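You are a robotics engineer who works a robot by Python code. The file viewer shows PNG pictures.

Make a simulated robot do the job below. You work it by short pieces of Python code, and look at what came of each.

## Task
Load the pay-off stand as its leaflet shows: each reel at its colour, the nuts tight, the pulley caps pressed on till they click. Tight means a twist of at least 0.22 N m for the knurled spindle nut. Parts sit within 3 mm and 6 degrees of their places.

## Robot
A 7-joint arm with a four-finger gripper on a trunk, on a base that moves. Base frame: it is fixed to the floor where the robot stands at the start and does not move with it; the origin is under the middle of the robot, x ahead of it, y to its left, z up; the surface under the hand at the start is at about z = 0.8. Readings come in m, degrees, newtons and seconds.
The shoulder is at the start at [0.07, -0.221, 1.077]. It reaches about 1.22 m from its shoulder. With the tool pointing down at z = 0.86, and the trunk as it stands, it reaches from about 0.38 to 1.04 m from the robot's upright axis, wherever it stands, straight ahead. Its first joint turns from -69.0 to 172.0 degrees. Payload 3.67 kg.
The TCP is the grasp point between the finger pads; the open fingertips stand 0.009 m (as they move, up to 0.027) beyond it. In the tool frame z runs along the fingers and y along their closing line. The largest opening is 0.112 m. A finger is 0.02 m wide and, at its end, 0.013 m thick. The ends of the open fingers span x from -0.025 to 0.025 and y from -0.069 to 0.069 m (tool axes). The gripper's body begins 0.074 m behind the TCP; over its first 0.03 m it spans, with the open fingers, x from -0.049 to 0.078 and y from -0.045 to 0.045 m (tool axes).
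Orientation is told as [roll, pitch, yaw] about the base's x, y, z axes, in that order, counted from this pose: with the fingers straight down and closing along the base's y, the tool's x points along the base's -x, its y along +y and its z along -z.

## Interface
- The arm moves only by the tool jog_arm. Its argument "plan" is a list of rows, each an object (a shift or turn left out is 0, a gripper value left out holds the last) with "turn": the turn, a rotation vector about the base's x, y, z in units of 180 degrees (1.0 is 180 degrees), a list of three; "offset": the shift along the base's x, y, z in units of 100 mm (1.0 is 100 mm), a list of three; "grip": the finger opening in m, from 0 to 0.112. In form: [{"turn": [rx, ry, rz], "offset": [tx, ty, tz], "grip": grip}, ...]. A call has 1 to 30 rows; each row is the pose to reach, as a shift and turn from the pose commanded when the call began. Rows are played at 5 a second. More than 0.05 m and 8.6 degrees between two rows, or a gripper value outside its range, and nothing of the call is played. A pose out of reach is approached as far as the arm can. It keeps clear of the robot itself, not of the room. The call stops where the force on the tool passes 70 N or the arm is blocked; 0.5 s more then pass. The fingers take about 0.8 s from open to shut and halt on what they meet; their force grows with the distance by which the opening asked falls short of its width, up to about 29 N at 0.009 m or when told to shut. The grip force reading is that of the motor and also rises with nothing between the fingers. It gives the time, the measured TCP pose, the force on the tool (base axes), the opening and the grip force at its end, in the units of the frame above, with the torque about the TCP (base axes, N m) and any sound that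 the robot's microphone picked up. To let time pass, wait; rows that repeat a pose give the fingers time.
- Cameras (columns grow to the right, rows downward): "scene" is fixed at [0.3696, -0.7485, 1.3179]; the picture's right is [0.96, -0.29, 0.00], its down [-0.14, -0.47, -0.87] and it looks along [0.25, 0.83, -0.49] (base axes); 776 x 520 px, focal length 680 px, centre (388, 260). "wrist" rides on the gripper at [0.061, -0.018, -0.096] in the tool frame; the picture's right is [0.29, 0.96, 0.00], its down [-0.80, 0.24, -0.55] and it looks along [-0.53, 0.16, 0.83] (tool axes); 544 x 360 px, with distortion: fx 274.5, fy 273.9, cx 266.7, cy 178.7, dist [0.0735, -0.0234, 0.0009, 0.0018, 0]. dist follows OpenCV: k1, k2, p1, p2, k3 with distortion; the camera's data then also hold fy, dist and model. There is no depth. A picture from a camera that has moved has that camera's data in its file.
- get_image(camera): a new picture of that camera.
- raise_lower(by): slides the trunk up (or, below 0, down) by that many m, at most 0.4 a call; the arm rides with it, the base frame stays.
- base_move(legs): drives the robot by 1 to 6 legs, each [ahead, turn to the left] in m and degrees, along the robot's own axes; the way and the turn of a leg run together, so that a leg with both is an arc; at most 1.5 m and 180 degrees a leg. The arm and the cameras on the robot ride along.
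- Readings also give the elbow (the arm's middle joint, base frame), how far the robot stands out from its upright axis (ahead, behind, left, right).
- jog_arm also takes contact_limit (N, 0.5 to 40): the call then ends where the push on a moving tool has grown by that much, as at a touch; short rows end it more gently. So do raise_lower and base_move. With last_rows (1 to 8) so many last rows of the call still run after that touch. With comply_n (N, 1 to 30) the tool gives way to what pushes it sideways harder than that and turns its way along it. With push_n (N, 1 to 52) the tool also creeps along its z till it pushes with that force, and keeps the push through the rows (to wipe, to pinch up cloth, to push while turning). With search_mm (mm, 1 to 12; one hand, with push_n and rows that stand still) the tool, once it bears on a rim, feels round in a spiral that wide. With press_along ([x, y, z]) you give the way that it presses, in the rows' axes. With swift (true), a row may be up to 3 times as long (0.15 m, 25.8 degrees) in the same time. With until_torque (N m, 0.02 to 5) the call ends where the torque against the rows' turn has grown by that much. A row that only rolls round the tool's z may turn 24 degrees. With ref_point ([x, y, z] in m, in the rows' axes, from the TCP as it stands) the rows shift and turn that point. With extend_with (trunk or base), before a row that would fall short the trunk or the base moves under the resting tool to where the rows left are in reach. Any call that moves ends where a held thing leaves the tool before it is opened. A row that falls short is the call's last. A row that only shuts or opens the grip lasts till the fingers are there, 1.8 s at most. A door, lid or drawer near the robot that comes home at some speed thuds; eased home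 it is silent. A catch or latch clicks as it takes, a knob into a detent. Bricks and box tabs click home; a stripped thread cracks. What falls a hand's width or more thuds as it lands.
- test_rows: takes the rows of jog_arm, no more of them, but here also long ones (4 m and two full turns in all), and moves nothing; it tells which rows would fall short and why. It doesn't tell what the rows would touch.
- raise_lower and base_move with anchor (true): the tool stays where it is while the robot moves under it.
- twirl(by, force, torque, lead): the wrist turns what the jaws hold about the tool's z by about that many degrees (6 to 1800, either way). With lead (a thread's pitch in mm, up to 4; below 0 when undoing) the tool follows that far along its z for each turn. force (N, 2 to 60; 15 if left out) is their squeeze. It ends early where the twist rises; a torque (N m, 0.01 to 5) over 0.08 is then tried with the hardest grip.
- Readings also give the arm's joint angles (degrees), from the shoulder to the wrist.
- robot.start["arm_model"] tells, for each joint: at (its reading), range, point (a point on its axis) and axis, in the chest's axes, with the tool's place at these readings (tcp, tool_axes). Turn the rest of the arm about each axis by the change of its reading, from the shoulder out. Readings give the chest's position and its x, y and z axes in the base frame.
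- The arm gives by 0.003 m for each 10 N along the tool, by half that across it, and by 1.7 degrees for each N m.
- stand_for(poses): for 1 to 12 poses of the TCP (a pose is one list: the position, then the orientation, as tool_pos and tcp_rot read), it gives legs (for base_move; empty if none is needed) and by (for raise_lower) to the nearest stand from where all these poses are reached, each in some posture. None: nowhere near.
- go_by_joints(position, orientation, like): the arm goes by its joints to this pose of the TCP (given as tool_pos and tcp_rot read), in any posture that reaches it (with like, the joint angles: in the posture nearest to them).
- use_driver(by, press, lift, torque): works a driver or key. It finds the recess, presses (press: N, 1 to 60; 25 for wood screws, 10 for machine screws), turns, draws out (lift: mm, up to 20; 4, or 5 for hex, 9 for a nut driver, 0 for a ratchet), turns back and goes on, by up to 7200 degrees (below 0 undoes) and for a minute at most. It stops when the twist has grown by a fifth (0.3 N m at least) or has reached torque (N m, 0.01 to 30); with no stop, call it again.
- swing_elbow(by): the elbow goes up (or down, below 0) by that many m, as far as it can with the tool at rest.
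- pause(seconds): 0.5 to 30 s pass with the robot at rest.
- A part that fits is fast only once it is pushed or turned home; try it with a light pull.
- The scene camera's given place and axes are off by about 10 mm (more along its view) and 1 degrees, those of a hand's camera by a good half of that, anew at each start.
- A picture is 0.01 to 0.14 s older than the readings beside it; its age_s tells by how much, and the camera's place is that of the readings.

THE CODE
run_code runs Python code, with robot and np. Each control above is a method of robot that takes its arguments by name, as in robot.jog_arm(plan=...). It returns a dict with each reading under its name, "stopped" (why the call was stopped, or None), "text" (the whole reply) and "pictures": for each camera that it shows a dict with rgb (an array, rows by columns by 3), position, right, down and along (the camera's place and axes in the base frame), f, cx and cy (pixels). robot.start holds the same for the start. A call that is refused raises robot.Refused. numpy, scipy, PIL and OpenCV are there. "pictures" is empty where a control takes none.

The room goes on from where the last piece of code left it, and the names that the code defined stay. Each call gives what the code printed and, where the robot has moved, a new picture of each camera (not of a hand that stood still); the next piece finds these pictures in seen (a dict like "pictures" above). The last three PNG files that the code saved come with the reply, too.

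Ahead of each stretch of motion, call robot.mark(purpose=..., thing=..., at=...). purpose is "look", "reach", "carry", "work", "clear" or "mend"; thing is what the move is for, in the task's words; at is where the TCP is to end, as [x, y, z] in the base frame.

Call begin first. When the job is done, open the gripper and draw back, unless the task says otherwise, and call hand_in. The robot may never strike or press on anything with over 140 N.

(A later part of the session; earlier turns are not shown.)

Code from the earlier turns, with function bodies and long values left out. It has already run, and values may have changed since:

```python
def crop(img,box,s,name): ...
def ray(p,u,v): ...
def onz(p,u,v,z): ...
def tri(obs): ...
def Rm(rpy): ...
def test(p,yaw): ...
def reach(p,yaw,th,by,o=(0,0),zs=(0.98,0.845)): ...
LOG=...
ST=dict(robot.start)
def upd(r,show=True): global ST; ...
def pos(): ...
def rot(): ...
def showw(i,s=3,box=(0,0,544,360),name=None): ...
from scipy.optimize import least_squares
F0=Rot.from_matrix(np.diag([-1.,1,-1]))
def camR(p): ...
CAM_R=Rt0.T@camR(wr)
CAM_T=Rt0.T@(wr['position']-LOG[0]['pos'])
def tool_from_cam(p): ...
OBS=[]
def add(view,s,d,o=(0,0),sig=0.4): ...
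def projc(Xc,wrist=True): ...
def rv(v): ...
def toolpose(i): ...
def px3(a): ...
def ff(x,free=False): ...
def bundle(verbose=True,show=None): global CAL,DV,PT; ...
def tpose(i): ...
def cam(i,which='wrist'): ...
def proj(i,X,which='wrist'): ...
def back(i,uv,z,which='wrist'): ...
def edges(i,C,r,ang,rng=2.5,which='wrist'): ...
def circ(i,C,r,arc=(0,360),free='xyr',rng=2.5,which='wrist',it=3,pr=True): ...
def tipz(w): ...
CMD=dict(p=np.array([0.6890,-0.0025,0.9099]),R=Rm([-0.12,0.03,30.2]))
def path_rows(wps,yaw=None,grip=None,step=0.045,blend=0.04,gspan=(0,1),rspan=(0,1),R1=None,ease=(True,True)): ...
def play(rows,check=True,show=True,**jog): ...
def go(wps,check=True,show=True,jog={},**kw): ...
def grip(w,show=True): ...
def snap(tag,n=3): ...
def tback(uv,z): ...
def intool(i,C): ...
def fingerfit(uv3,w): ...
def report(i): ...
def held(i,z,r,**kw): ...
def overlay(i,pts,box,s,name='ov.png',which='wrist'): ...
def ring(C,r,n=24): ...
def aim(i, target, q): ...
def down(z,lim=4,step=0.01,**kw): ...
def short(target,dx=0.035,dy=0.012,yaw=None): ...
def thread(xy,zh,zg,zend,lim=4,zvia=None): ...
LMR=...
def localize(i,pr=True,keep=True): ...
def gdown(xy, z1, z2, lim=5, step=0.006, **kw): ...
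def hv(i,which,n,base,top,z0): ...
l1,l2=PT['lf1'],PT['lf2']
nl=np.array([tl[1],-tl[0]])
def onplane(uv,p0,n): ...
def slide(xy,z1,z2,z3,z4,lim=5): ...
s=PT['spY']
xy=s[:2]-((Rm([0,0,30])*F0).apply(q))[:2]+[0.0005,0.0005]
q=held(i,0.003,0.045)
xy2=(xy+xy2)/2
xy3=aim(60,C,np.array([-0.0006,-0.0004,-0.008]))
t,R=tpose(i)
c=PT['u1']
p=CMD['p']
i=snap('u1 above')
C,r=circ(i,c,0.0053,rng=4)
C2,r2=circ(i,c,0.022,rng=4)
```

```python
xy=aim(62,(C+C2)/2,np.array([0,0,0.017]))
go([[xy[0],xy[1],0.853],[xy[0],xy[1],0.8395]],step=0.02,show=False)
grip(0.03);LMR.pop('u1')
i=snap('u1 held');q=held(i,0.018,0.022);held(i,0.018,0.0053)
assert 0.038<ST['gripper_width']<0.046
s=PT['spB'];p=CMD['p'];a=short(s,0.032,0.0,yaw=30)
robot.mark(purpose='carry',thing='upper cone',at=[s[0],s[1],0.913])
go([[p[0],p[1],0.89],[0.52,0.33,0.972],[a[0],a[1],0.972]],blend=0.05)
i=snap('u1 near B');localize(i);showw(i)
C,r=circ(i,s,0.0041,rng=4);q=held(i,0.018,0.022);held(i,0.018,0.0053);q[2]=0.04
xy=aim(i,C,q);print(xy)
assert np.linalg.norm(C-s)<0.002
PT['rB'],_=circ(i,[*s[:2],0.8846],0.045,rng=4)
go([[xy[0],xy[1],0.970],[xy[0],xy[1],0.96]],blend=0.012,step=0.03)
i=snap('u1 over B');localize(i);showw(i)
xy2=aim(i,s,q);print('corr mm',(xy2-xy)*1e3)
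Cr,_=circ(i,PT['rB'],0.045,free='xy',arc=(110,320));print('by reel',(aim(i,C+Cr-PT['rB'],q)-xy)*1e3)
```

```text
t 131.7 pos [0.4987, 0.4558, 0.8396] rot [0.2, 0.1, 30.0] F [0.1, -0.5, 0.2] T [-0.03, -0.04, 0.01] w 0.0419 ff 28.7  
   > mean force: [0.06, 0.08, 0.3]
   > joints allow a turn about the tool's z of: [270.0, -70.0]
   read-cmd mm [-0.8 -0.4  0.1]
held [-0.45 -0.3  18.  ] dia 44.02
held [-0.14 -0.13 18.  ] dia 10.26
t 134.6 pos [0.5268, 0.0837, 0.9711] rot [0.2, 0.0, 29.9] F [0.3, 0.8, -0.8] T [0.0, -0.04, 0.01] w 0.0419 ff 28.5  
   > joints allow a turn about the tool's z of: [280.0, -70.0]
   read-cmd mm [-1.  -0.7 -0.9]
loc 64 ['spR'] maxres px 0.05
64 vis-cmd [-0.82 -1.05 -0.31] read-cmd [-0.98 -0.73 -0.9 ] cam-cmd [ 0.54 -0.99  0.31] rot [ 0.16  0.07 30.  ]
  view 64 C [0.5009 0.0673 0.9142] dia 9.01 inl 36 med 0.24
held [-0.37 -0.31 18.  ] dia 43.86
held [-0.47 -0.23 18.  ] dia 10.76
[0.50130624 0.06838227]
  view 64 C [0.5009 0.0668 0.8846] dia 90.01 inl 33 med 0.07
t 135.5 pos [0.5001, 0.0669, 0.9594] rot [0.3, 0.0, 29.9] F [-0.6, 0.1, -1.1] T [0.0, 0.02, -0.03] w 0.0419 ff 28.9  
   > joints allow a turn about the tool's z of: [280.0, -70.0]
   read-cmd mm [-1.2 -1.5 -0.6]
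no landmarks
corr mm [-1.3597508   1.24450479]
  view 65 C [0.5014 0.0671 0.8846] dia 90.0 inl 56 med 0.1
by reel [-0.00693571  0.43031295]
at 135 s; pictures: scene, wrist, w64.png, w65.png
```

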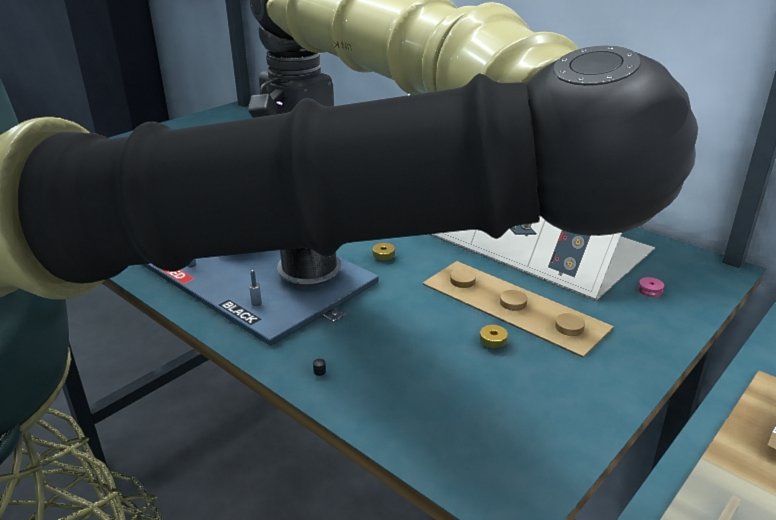

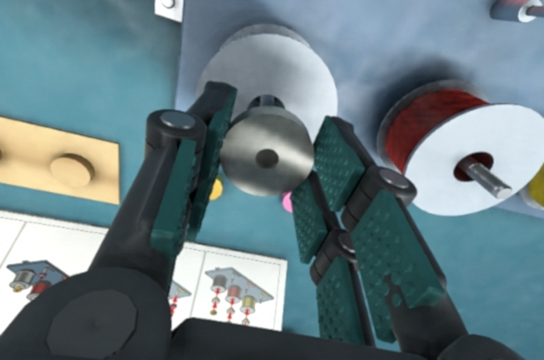

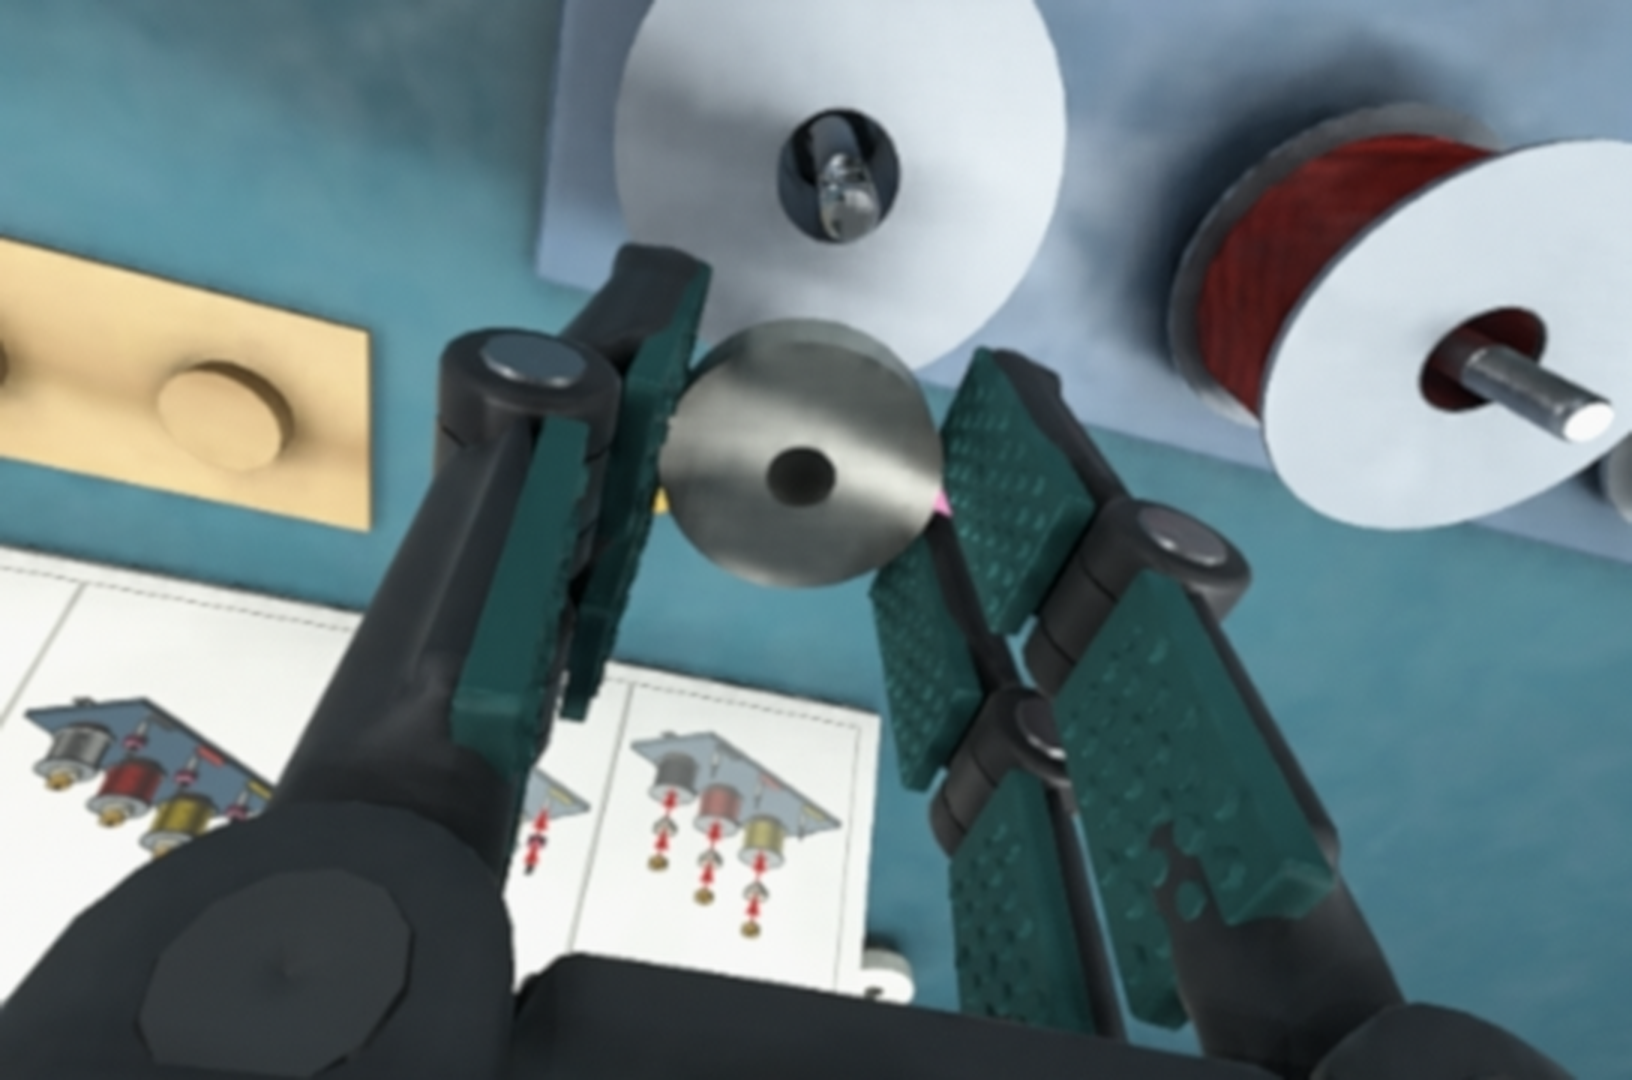

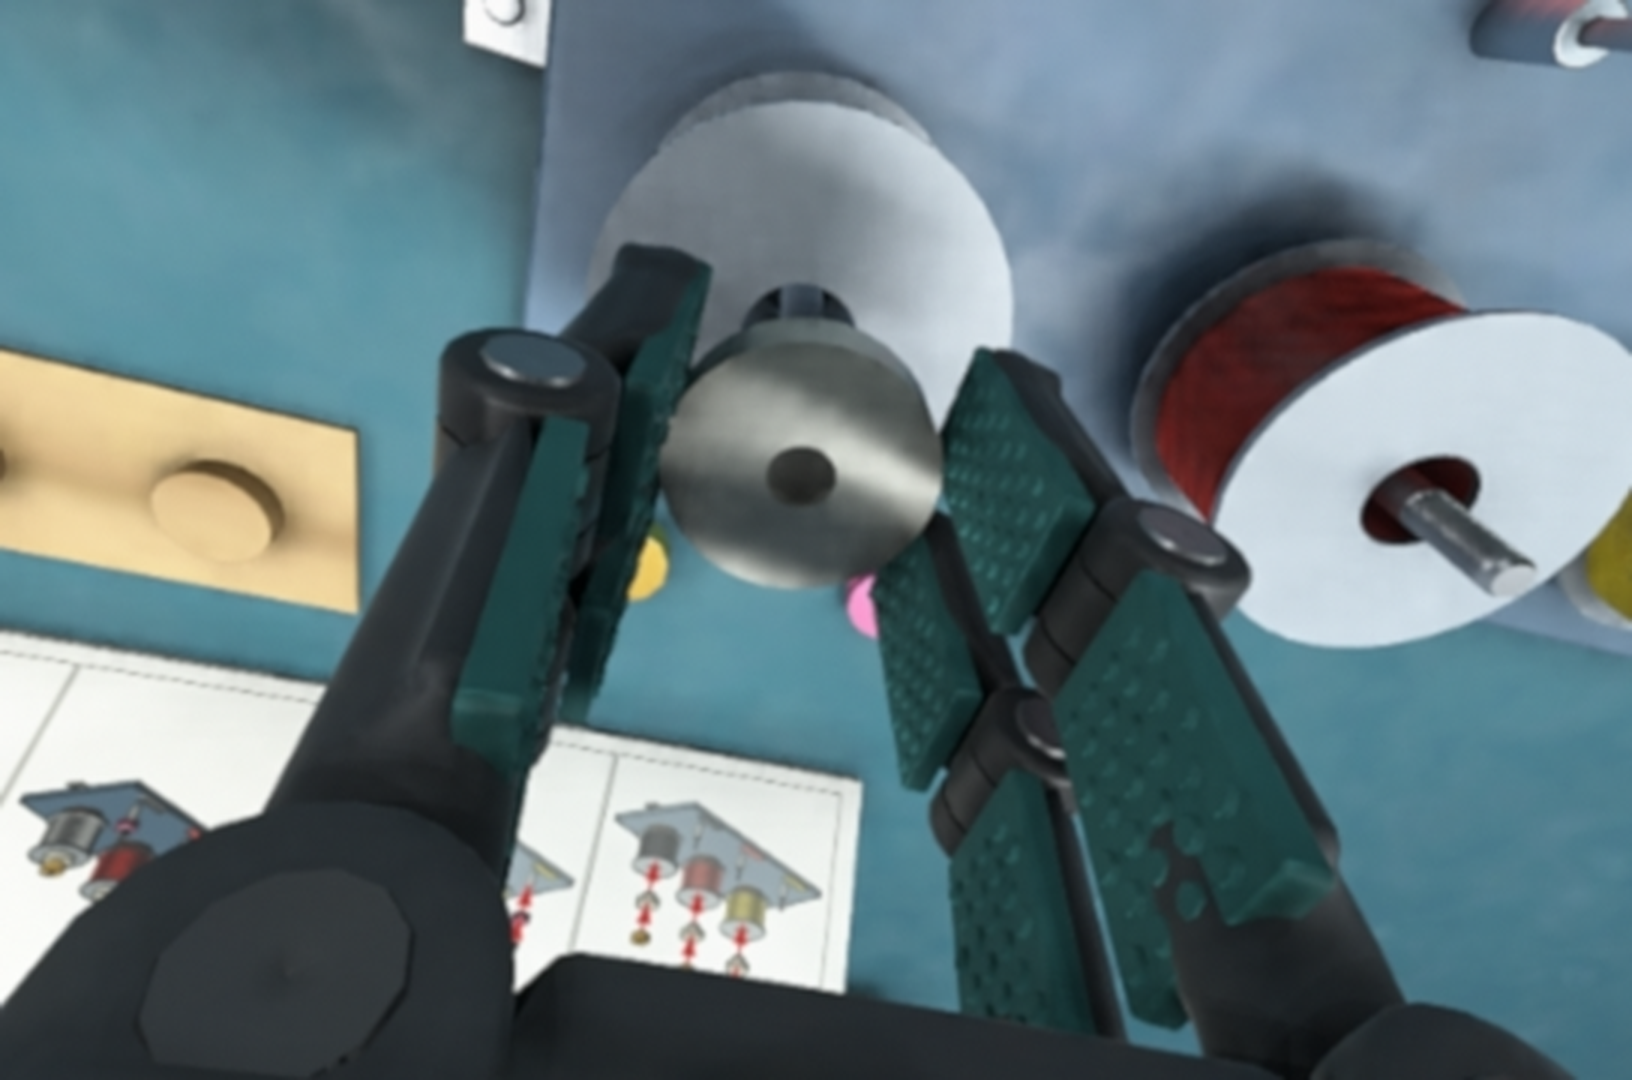

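```python
def loc_manual(i,d,s=3,extra=True):
    keep=[o for o in OBS if o[0]==i and o[1] not in d];OBS[:]=[o for o in OBS if o[0]!=i]+keep;add(i,s,d)
    ob=[o for o in OBS if o[0]==i]
    t,R=toolpose(i);X=np.array([PT[o[1]] for o in ob]);uv=np.array([o[2:4] for o in ob]);Rc=CAM_R@rv(CAL[3:6])
    def f(dd):
        R2=rv(dd[3:])@R;o=t+dd[:3]+R2@(CAM_T+CAL[:3])
        return np.r_[((projc((X-o)@(R2@Rc))-uv)/0.35).ravel(),dd[:3]/0.0006,dd[3:]/0.0012]
    sol=least_squares(f,np.zeros(6),loss='soft_l1',x_scale=1e-3);DV[i]=sol.x
    print({o[1]:e.round(1).tolist() for o,e in zip(ob,sol.fun[:-6].reshape(-1,2)*0.35)});report(i)
for k in (28,35): pass
add(35,3,dict(cd1=(353,429),cd2=(354,613),BR=(519,381)))
add(64,3,dict(cd1=(369,330),cd2=(370,532),lf1=(879,716)))
add(65,3,dict(spR=(1516,577),cd1=(358,431),cd2=(358,612),lf1=(861,781)))
bundle(show=['spY','spR','spB','pY','pR','pB','cap2','cap3','u2','u3'])
for k in (64,65): report(k)
s=PT['spB'];print((aim(65,s,q)-xy)*1e3)
overlay(64,np.vstack([ring(s,0.0041),ring([*s[:2],0.8846],0.0125)]),(240,20,330,100),12)
```

```text
res 2 tabR [ 0.16 -0.92]
  res 14 rb [-1.5   0.24]
  res s spY [-0.13 -1.27]
  res s BR [-0.38 -0.93]
  res s BL [0.93 0.08]
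wrist [-0.6 -1.6  1.9] [-0.01  0.39 -0.05] scene [ 0.8 -3.8 -1.1] [-0.89 -0.12  0.51]
spY [0.3452 0.3256 0.9142]
spR [0.4225 0.1971 0.9143]
spB [0.4998 0.0684 0.9142]
pY [0.2647 0.2767 0.8613]
pR [0.3411 0.1479 0.8613]
pB [0.4186 0.02   0.8613]
cap2 [0.32   0.6171 0.812 ]
cap3 [0.7299 0.5206 0.812 ]
u2 [0.6293 0.6436 0.8209]
u3 [0.7708 0.4039 0.8209]
64 vis-cmd [-0.45 -0.65 -0.38] read-cmd [-0.98 -0.73 -0.9 ] cam-cmd [ 0.54 -0.99  0.31] rot [ 0.2  0.1 30.1]
65 vis-cmd [ 0.   -0.91  0.1 ] read-cmd [-1.21 -1.48 -0.6 ] cam-cmd [ 0.69 -0.99  0.47] rot [ 0.24  0.06 30.01]
[-1.82479415  0.88288199]
at 135 s; pictures: ov.png
```

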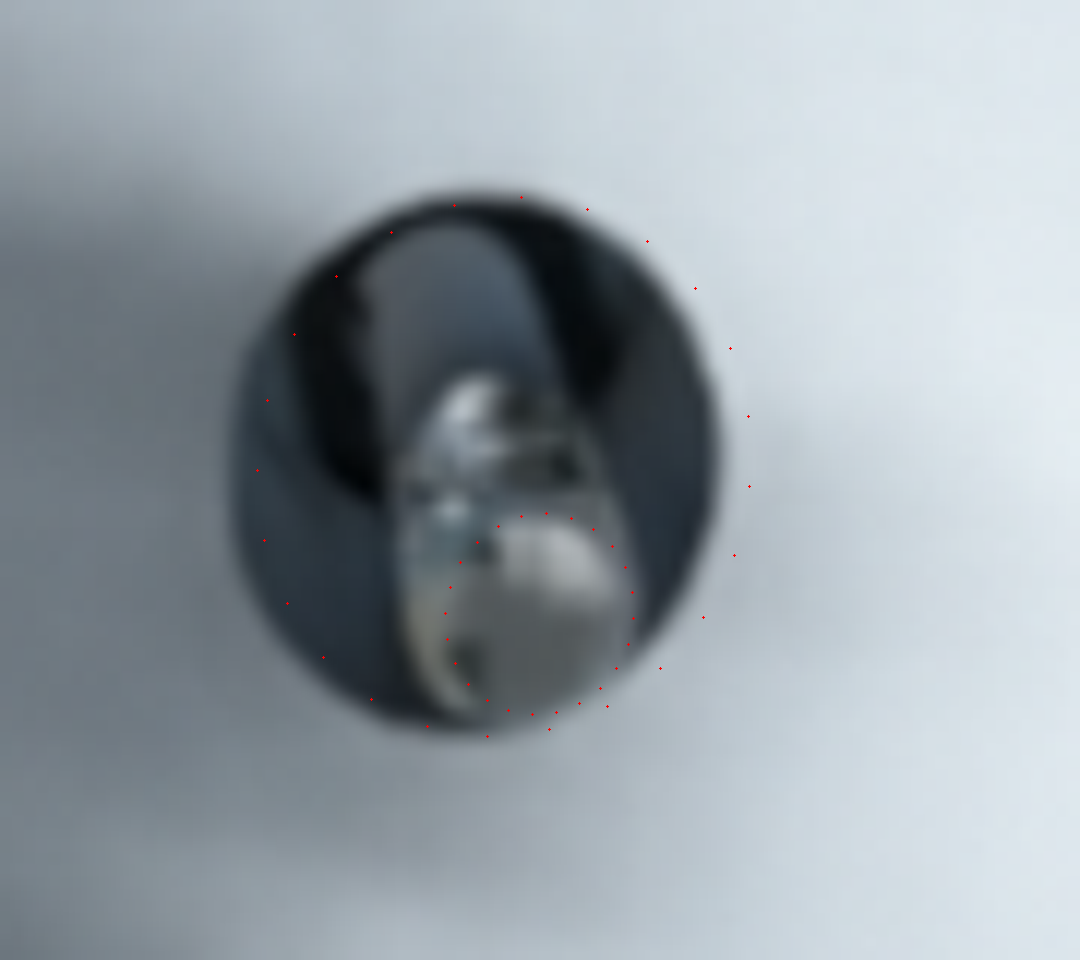

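```python
overlay(65,np.vstack([ring([*s[:2],z],0.005,40) for z in (0.85,0.865,0.88)]),(240,85,300,125),18)
g=LOG[65]['wrist']['rgb'].astype(float).mean(2)
for v in (98,100,102,104): print(v,g[v,255:280].round().astype(int))
for z in (0.86,0.87,0.88): print(z,proj(65,[*s[:2],z]))
```

```text
98 [ 52  30  19  20  36  67  86  86  79  74  71  68  65  64  65  66  68  73
  70  41  22  42  70 101 124]
100 [31 24 19 16 34 66 84 82 75 69 65 62 59 59 58 58 62 66 65 45 26 30 35 42
 63]
102 [35 34 33 31 39 64 80 77 69 64 61 58 56 55 54 53 55 58 56 44 35 39 40 40
 41]
104 [32 31 31 37 52 70 77 71 64 59 56 54 52 51 50 51 52 53 49 43 38 39 41 43
 45]
0.86 [[267.9705867  101.03955452]]
0.87 [[268.15976443 105.78109232]]
0.88 [[268.36654719 110.95143931]]
at 135 s; pictures: ov.png
```

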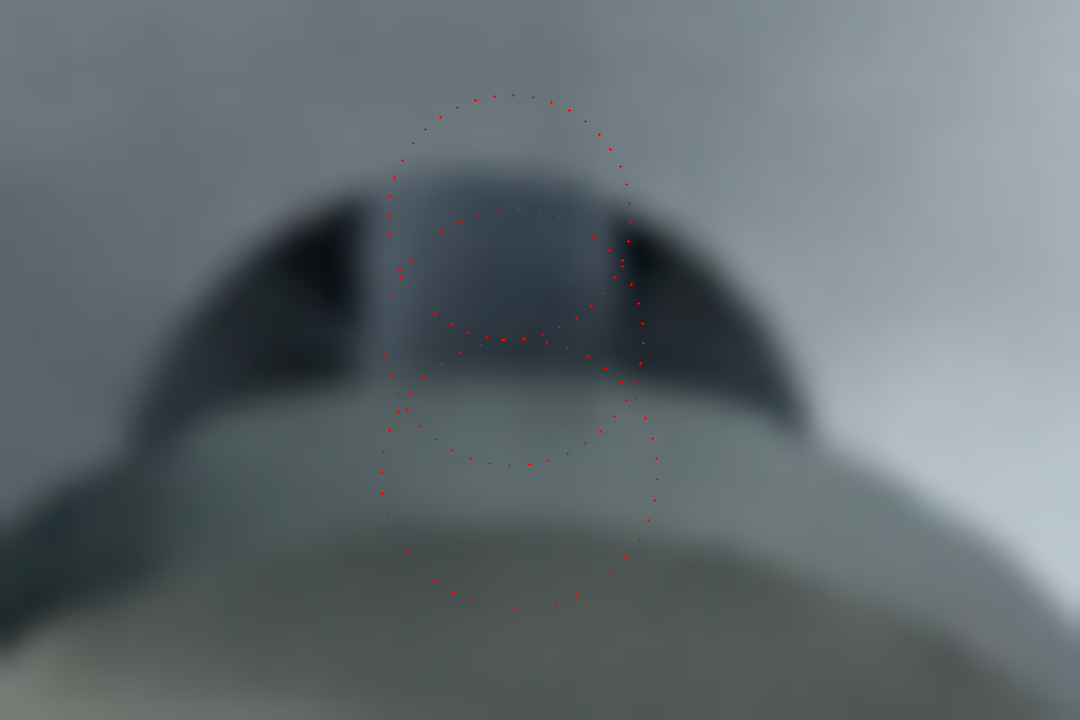

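```python
xy2=xy+np.array([-0.0012,0.0006])
r=gdown(xy2,0.958,0.938,5)
assert not r['stopped']
go([[xy2[0],xy2[1],0.928]],step=0.02,show=False)
r=down(0.908,lim=6,step=0.005)
i=snap('u1 seated');showw(i)
```

```text
t 136.8 pos [0.4998, 0.0676, 0.937] rot [0.3, 0.1, 29.9] F [0.7, 0.4, -0.3] T [0.0, -0.02, 0.02] w 0.0419 ff 28.9  
   > joints allow a turn about the tool's z of: [280.0, -70.0]
t 139.2 pos [0.4995, 0.0686, 0.9123] rot [0.0, -0.1, 30.0] F [1.2, 0.1, 1.5] T [0.02, -0.01, 0.0] w 0.0419 ff 28.8 STOP stopped in row 5: the force on the tool changed by as much as was asked; the commanded pose now lies on the row's line, as far along as the tool got
   > joints allow a turn about the tool's z of: [270.0, -70.0]
   > stopped in row 5: the force on the tool changed by as much as was asked; the commanded pose now lies on the row's line, as far along as the tool got
   read-cmd mm [-0.6 -0.4  0.4]
at 139 s; pictures: scene, wrist, w66.png
```

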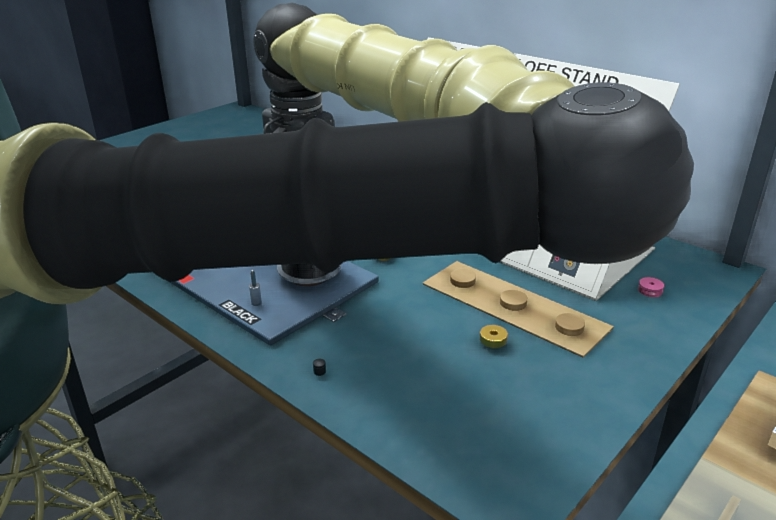

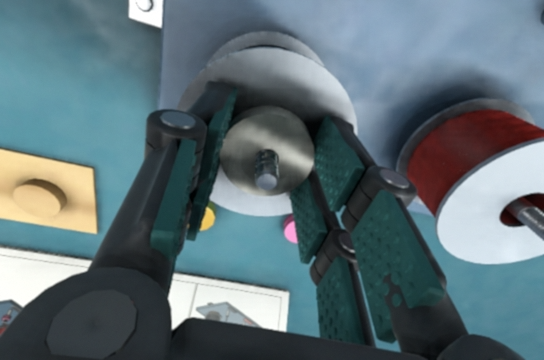

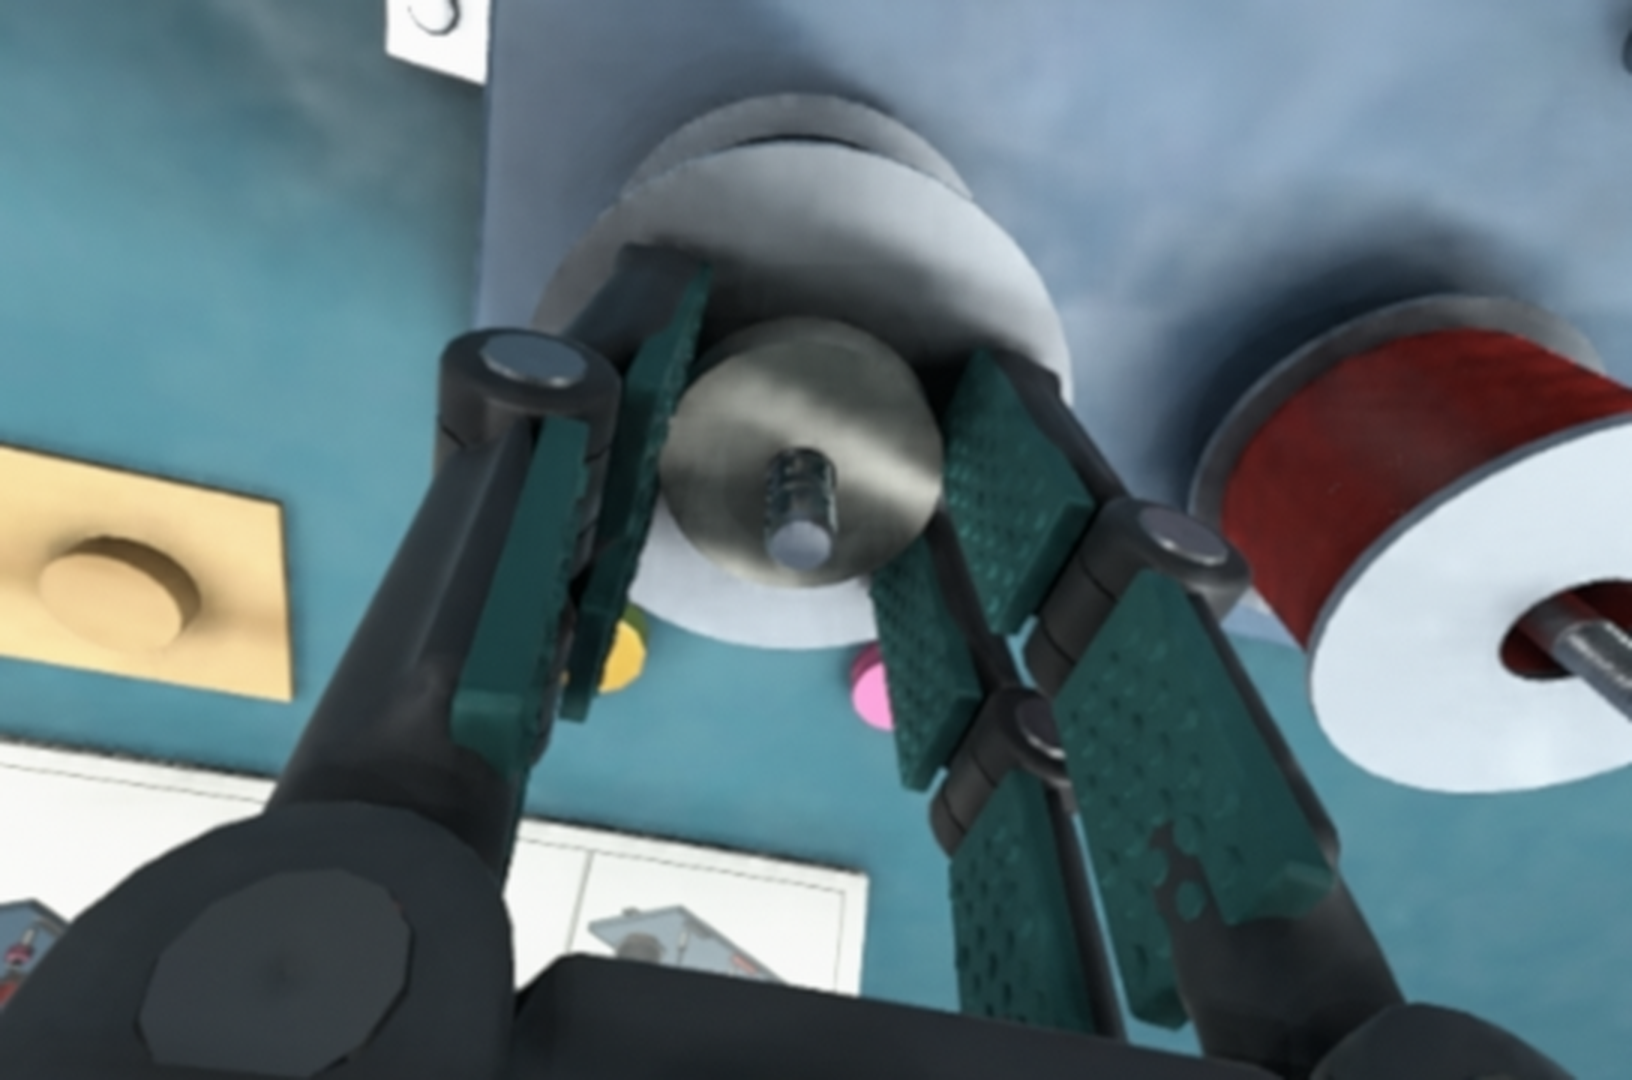

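```python
CMD['p'][2]+=0.0008
robot.mark(purpose='clear',thing='upper cone',at=[*map(float,CMD['p'][:2]),0.96])
grip(0.06)
i=snap('u1 rel');t,R=tpose(i);C,r=circ(i,t+R@[0,0,0.018],0.022,free='xyz');print(intool(i,C)*1e3)
c=PT['u2'];p=CMD['p']
robot.mark(purpose='reach',thing='upper cone',at=[c[0],c[1],0.839])
w=c[:2]-0.02*nl
go([[p[0],p[1],0.975],[0.53,0.40,0.965],[w[0],w[1],0.90],[c[0]-0.003,c[1]-0.002,0.866]],blend=0.035,yaw=31)
i=snap('u2 above');showw(i)
C,r=circ(i,c,0.0053,rng=4);C2,r2=circ(i,c,0.022,rng=4);report(i);print(intool(i,C)*1e3,intool(i,C2)*1e3,ST['elbow'],ST['joint angles'])
```

```text
t 140.0 pos [0.4994, 0.0691, 0.9119] rot [0.0, 0.0, 29.9] F [1.3, 0.4, 0.1] T [0.0, 0.01, 0.0] w 0.0598 ff 0.0  
   > mean force: [0.07, 0.22, 0.24]
   > joints allow a turn about the tool's z of: [270.0, -70.0]
   read-cmd mm [-0.7  0.1 -0.8]
  view 67 C [0.5003 0.0685 0.8948] dia 44.0 inl 55 med 0.14
[-0.08838073 -0.77342281 18.1267274 ]
t 143.9 pos [0.625, 0.6419, 0.8649] rot [-0.1, 0.1, 30.9] F [-0.4, 0.0, 0.0] T [0.0, -0.03, 0.0] w 0.0598 ff 0.0  
   > joints allow a turn about the tool's z of: [300.0, -40.0]
   read-cmd mm [-1.3  0.3 -1.1]
  view 68 C [0.6285 0.6439 0.8209] dia 10.63 inl 68 med 0.01
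  view 68 C [0.6285 0.6439 0.8209] dia 43.91 inl 68 med 0.12
68 vis-cmd [-0.93  0.39 -0.63] read-cmd [-1.29  0.3  -1.1 ] cam-cmd [-0.57  0.48 -0.16] rot [-0.08  0.11 30.96]
[-3.76475699  0.10911945 44.47638905] [-3.7519635   0.05291825 44.47649693] [0.5424, 0.1683, 1.1084] [93.9, -14.8, 83.6, 46.8, 97.9, 87.3, -127.0]
at 144 s; pictures: scene, wrist, w68.png
```

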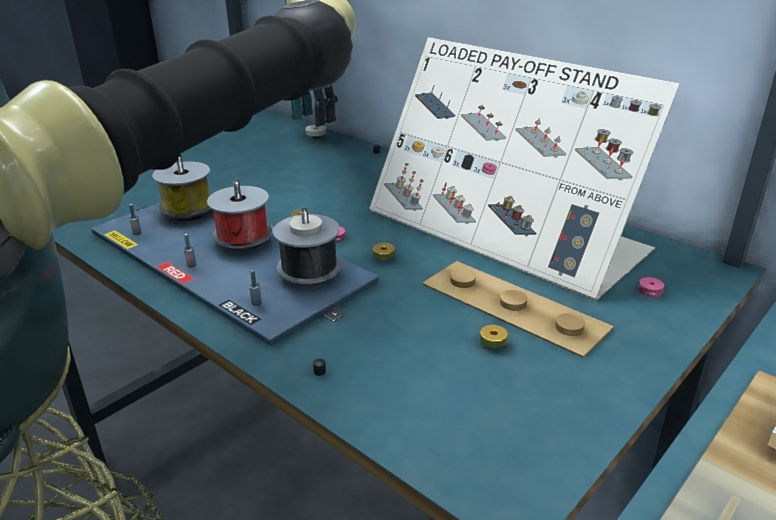

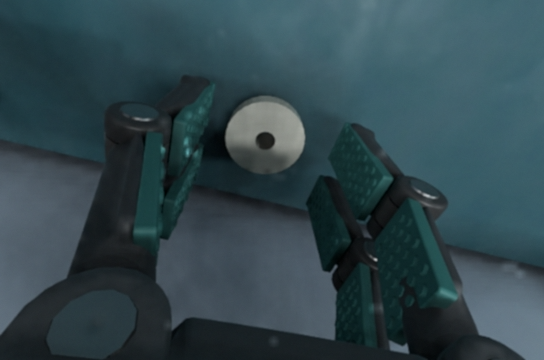

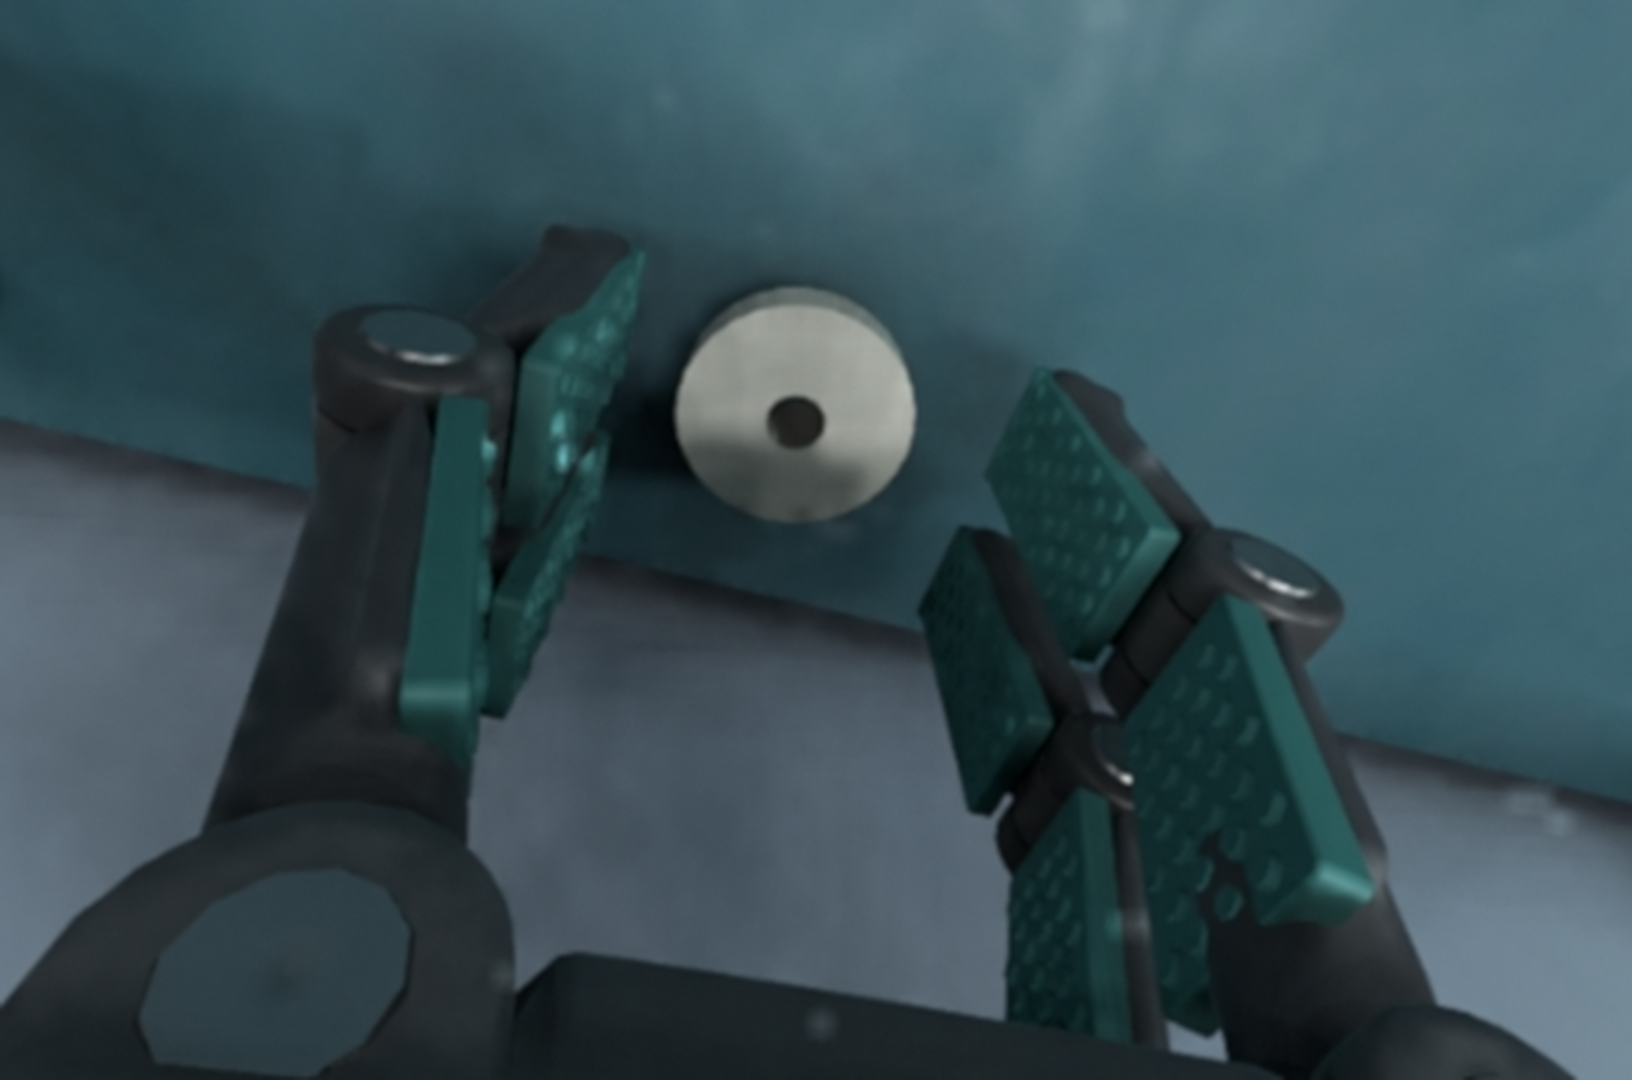

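```python
xy=aim(68,(C+C2)/2,np.array([0,0,0.017]))
r=gdown(xy,0.858,0.8395,lim=4,step=0.01);assert not r['stopped']
grip(0.03);LMR.pop('u2')
i=snap('u2 held');q=held(i,0.018,0.022);held(i,0.018,0.0053)
assert 0.038<ST['gripper_width']<0.046
s=PT['spR'];p=CMD['p'];a=short(s,0.03,-0.012,yaw=30)
robot.mark(purpose='carry',thing='upper cone',at=[s[0],s[1],0.913])
go([[p[0]-0.004,p[1]-0.003,0.885],[0.53,0.43,0.972],[a[0],a[1],0.972]],blend=0.05,yaw=30)
i=snap('u2 near R');localize(i);showw(i)
C,r=circ(i,s,0.0041,rng=3);q=held(i,0.018,0.022);held(i,0.018,0.0053);q[2]=0.04
PT['rR'],_=circ(i,[*s[:2],0.8846],0.045,rng=4)
uv=proj(i,s)[0].astype(int)
overlay(i,np.vstack([ring(s,0.0041),ring([*s[:2],0.8846],0.0125)]),(uv[0]-45,uv[1]-50,uv[0]+45,uv[1]+30),12)
```

```text
t 145.3 pos [0.6295, 0.6421, 0.8396] rot [0.0, 0.0, 30.9] F [0.4, -0.6, -0.5] T [-0.02, -0.02, 0.02] w 0.0598 ff 0.1  
   > joints allow a turn about the tool's z of: [300.0, -40.0]
t 145.9 pos [0.6295, 0.6423, 0.8394] rot [0.0, 0.0, 31.0] F [-0.1, -0.5, -0.1] T [0.02, -0.03, -0.05] w 0.0409 ff 28.7  
   > mean force: [-0.11, -0.13, 0.12]
   > joints allow a turn about the tool's z of: [300.0, -40.0]
   read-cmd mm [ 0.1 -1.2 -0.1]
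held [-1.0e-02 -3.0e-01  1.8e+01] dia 43.61
held [-0.02 -0.29 18.  ] dia 10.58
t 149.2 pos [0.4428, 0.2219, 0.9715] rot [0.2, 0.0, 30.0] F [0.1, -0.3, -0.2] T [0.02, 0.01, -0.05] w 0.0409 ff 29.1  
   > joints allow a turn about the tool's z of: [310.0, -80.0]
   read-cmd mm [ 0.4 -0.6 -0.5]
loc 70 ['spY', 'n2', 'pk3', 'u3'] maxres px 0.19
70 vis-cmd [-0.3  -0.95  0.5 ] read-cmd [ 0.36 -0.57 -0.5 ] cam-cmd [-0.04 -0.32  1.54] rot [2.000e-01 2.000e-02 3.002e+01]
  view 70 C [0.422  0.1971 0.9143] dia 8.93 inl 42 med 0.17
held [-0.03 -0.28 18.  ] dia 43.44
held [-0.03 -0.28 18.  ] dia 10.61
  view 70 C [0.4222 0.1964 0.8846] dia 89.81 inl 33 med 0.07
at 149 s; pictures: scene, wrist, w70.png, ov.png
```

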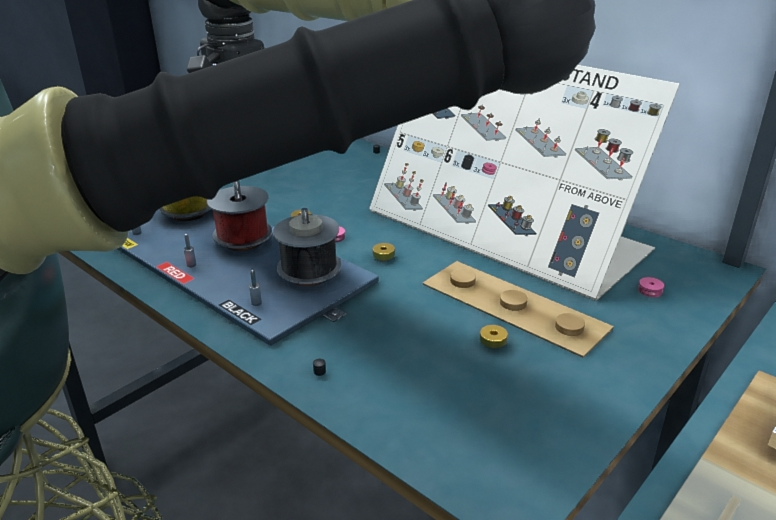

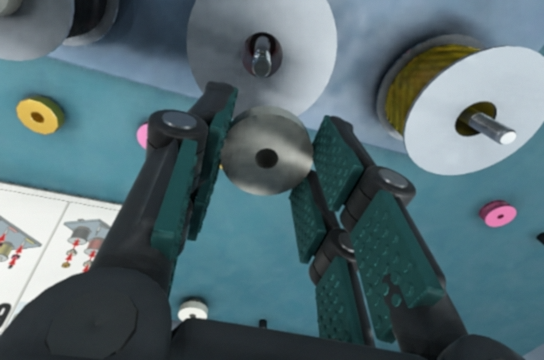

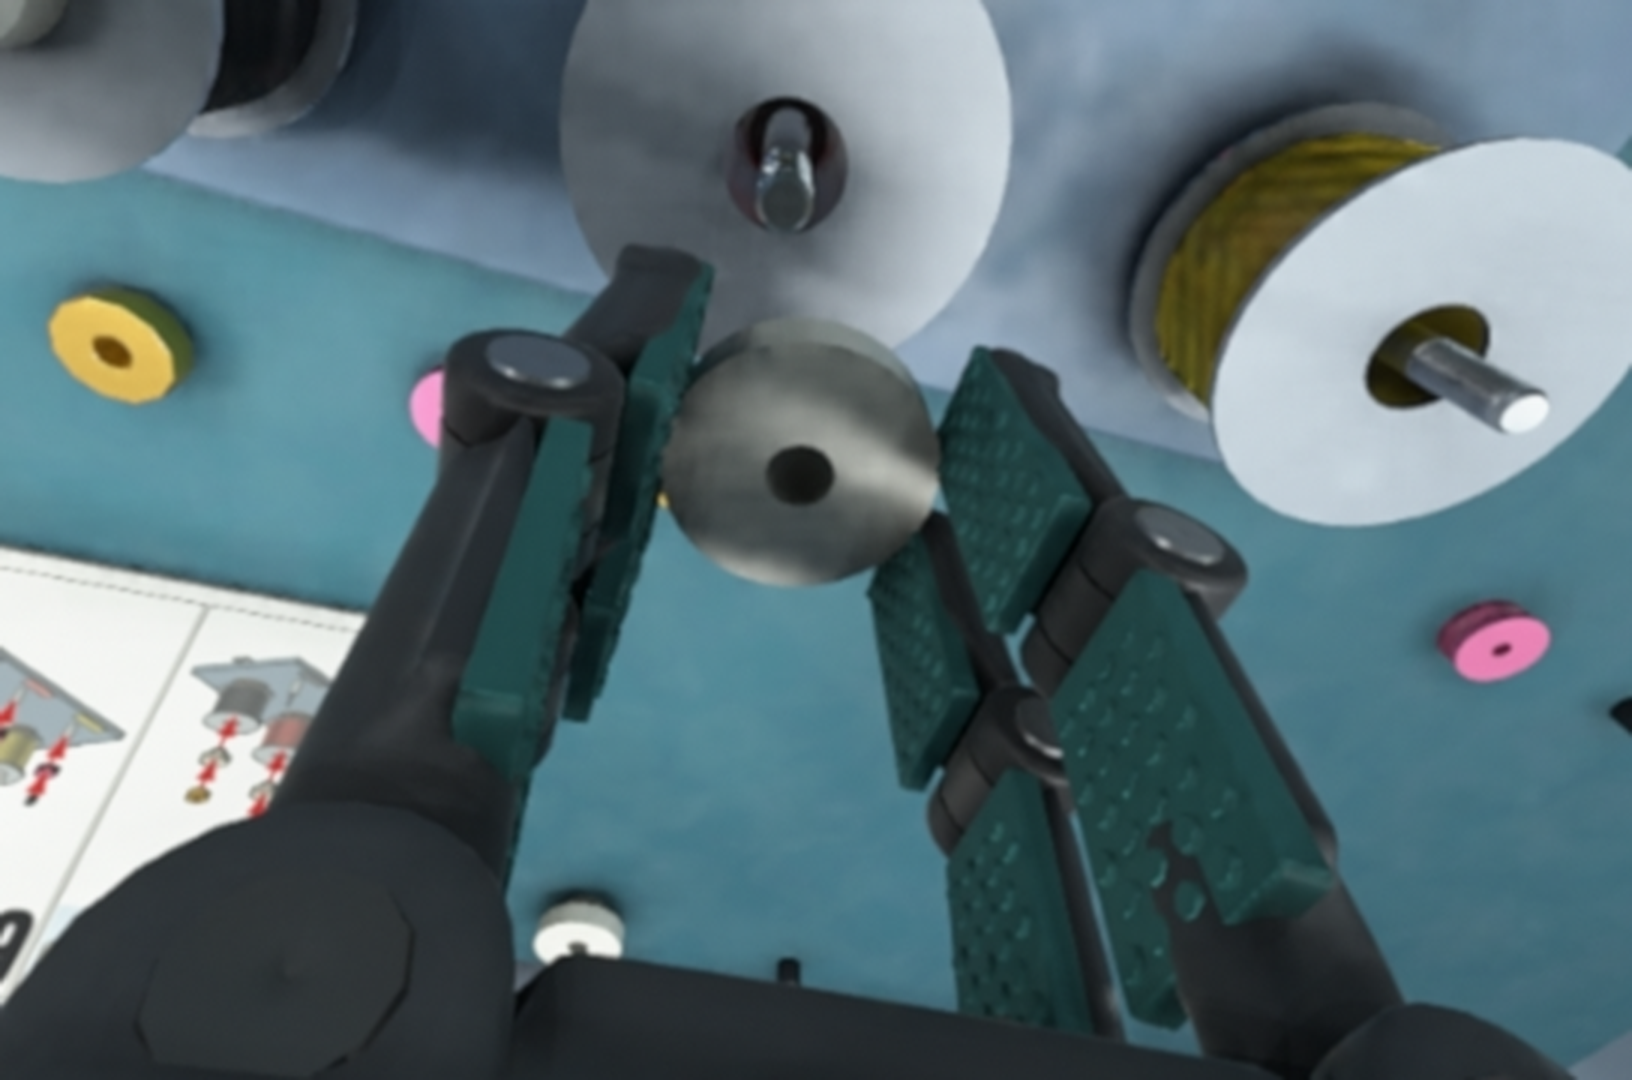

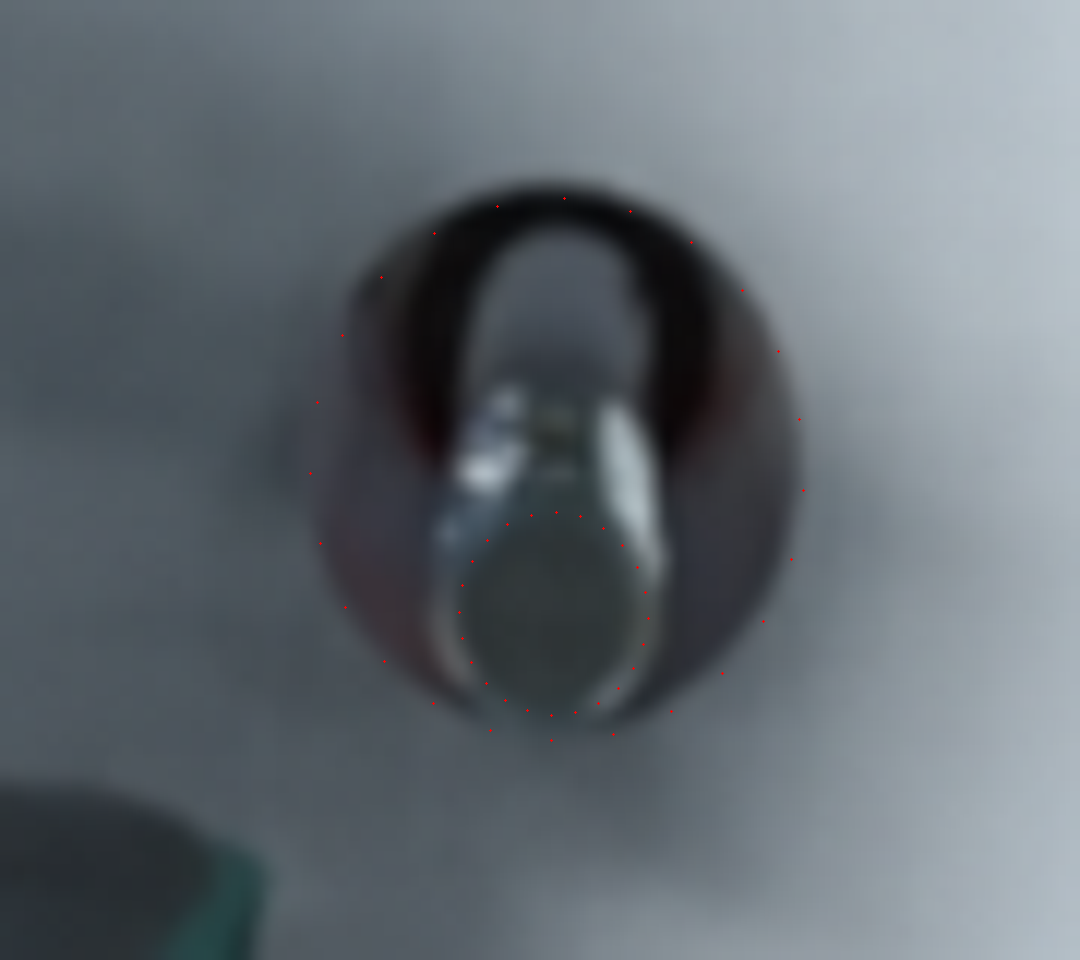

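```python
q=held(70,0.0187,0.0053);q[2]=0.04
xy=aim(70,s,q)
go([[xy[0],xy[1],0.970],[xy[0],xy[1],0.961]],blend=0.012,step=0.03)
i=snap('u2 over R');localize(i)
xa=aim(i,s,q);print('corr mm',(xa-xy)*1e3)
Cr,_=circ(i,PT['rR'],0.045,free='xy',arc=(110,320));xb=aim(i,s+Cr-PT['rR'],q);print('by reel',(xb-xy)*1e3)
assert np.linalg.norm(xa-xb)<0.0013
xy2=(xa+xb)/2
r=gdown(xy2,0.959,0.939,5)
assert not r['stopped']
r=down(0.908,lim=6,step=0.005)
i=snap('u2 seated');showw(i)
```

```text
held [-0.41 -0.17 18.7 ] dia 10.68
t 150.2 pos [0.4219, 0.1971, 0.9615] rot [0.2, 0.0, 30.0] F [0.5, 0.8, 1.0] T [0.0, 0.02, -0.03] w 0.0409 ff 28.8  
   > joints allow a turn about the tool's z of: [310.0, -90.0]
   read-cmd mm [-0.5 -0.8  0.5]
loc 71 ['spY', 'n2', 'n3', 'pk3'] maxres px 0.47
71 vis-cmd [-0.07 -0.36  0.51] read-cmd [-0.51 -0.75  0.5 ] cam-cmd [ 1.02 -0.95  0.09] rot [2.000e-01 2.000e-02 3.006e+01]
corr mm [-0.22615492 -0.59412241]
  view 71 C [0.4224 0.1963 0.8846] dia 90.0 inl 56 med 0.14
by reel [-0.044526   -0.74652636]
t 151.6 pos [0.422, 0.1969, 0.9385] rot [0.2, 0.0, 30.0] F [0.2, 0.0, -0.1] T [0.0, 0.04, 0.0] w 0.0409 ff 28.8  
   > joints allow a turn about the tool's z of: [310.0, -90.0]
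t 153.6 pos [0.4224, 0.1964, 0.9123] rot [0.2, -0.1, 30.0] F [0.7, -0.6, 0.8] T [0.08, 0.0, 0.0] w 0.0409 ff 28.7 STOP stopped in row 7: the force on the tool changed by as much as was asked; the commanded pose now lies on the row's line, as far along as the tool got
   > joints allow a turn about the tool's z of: [310.0, -80.0]
   > stopped in row 7: the force on the tool changed by as much as was asked; the commanded pose now lies on the row's line, as far along as the tool got
   read-cmd mm [ 0.1 -0.8  0.2]
at 154 s; pictures: scene, wrist, w72.png
```

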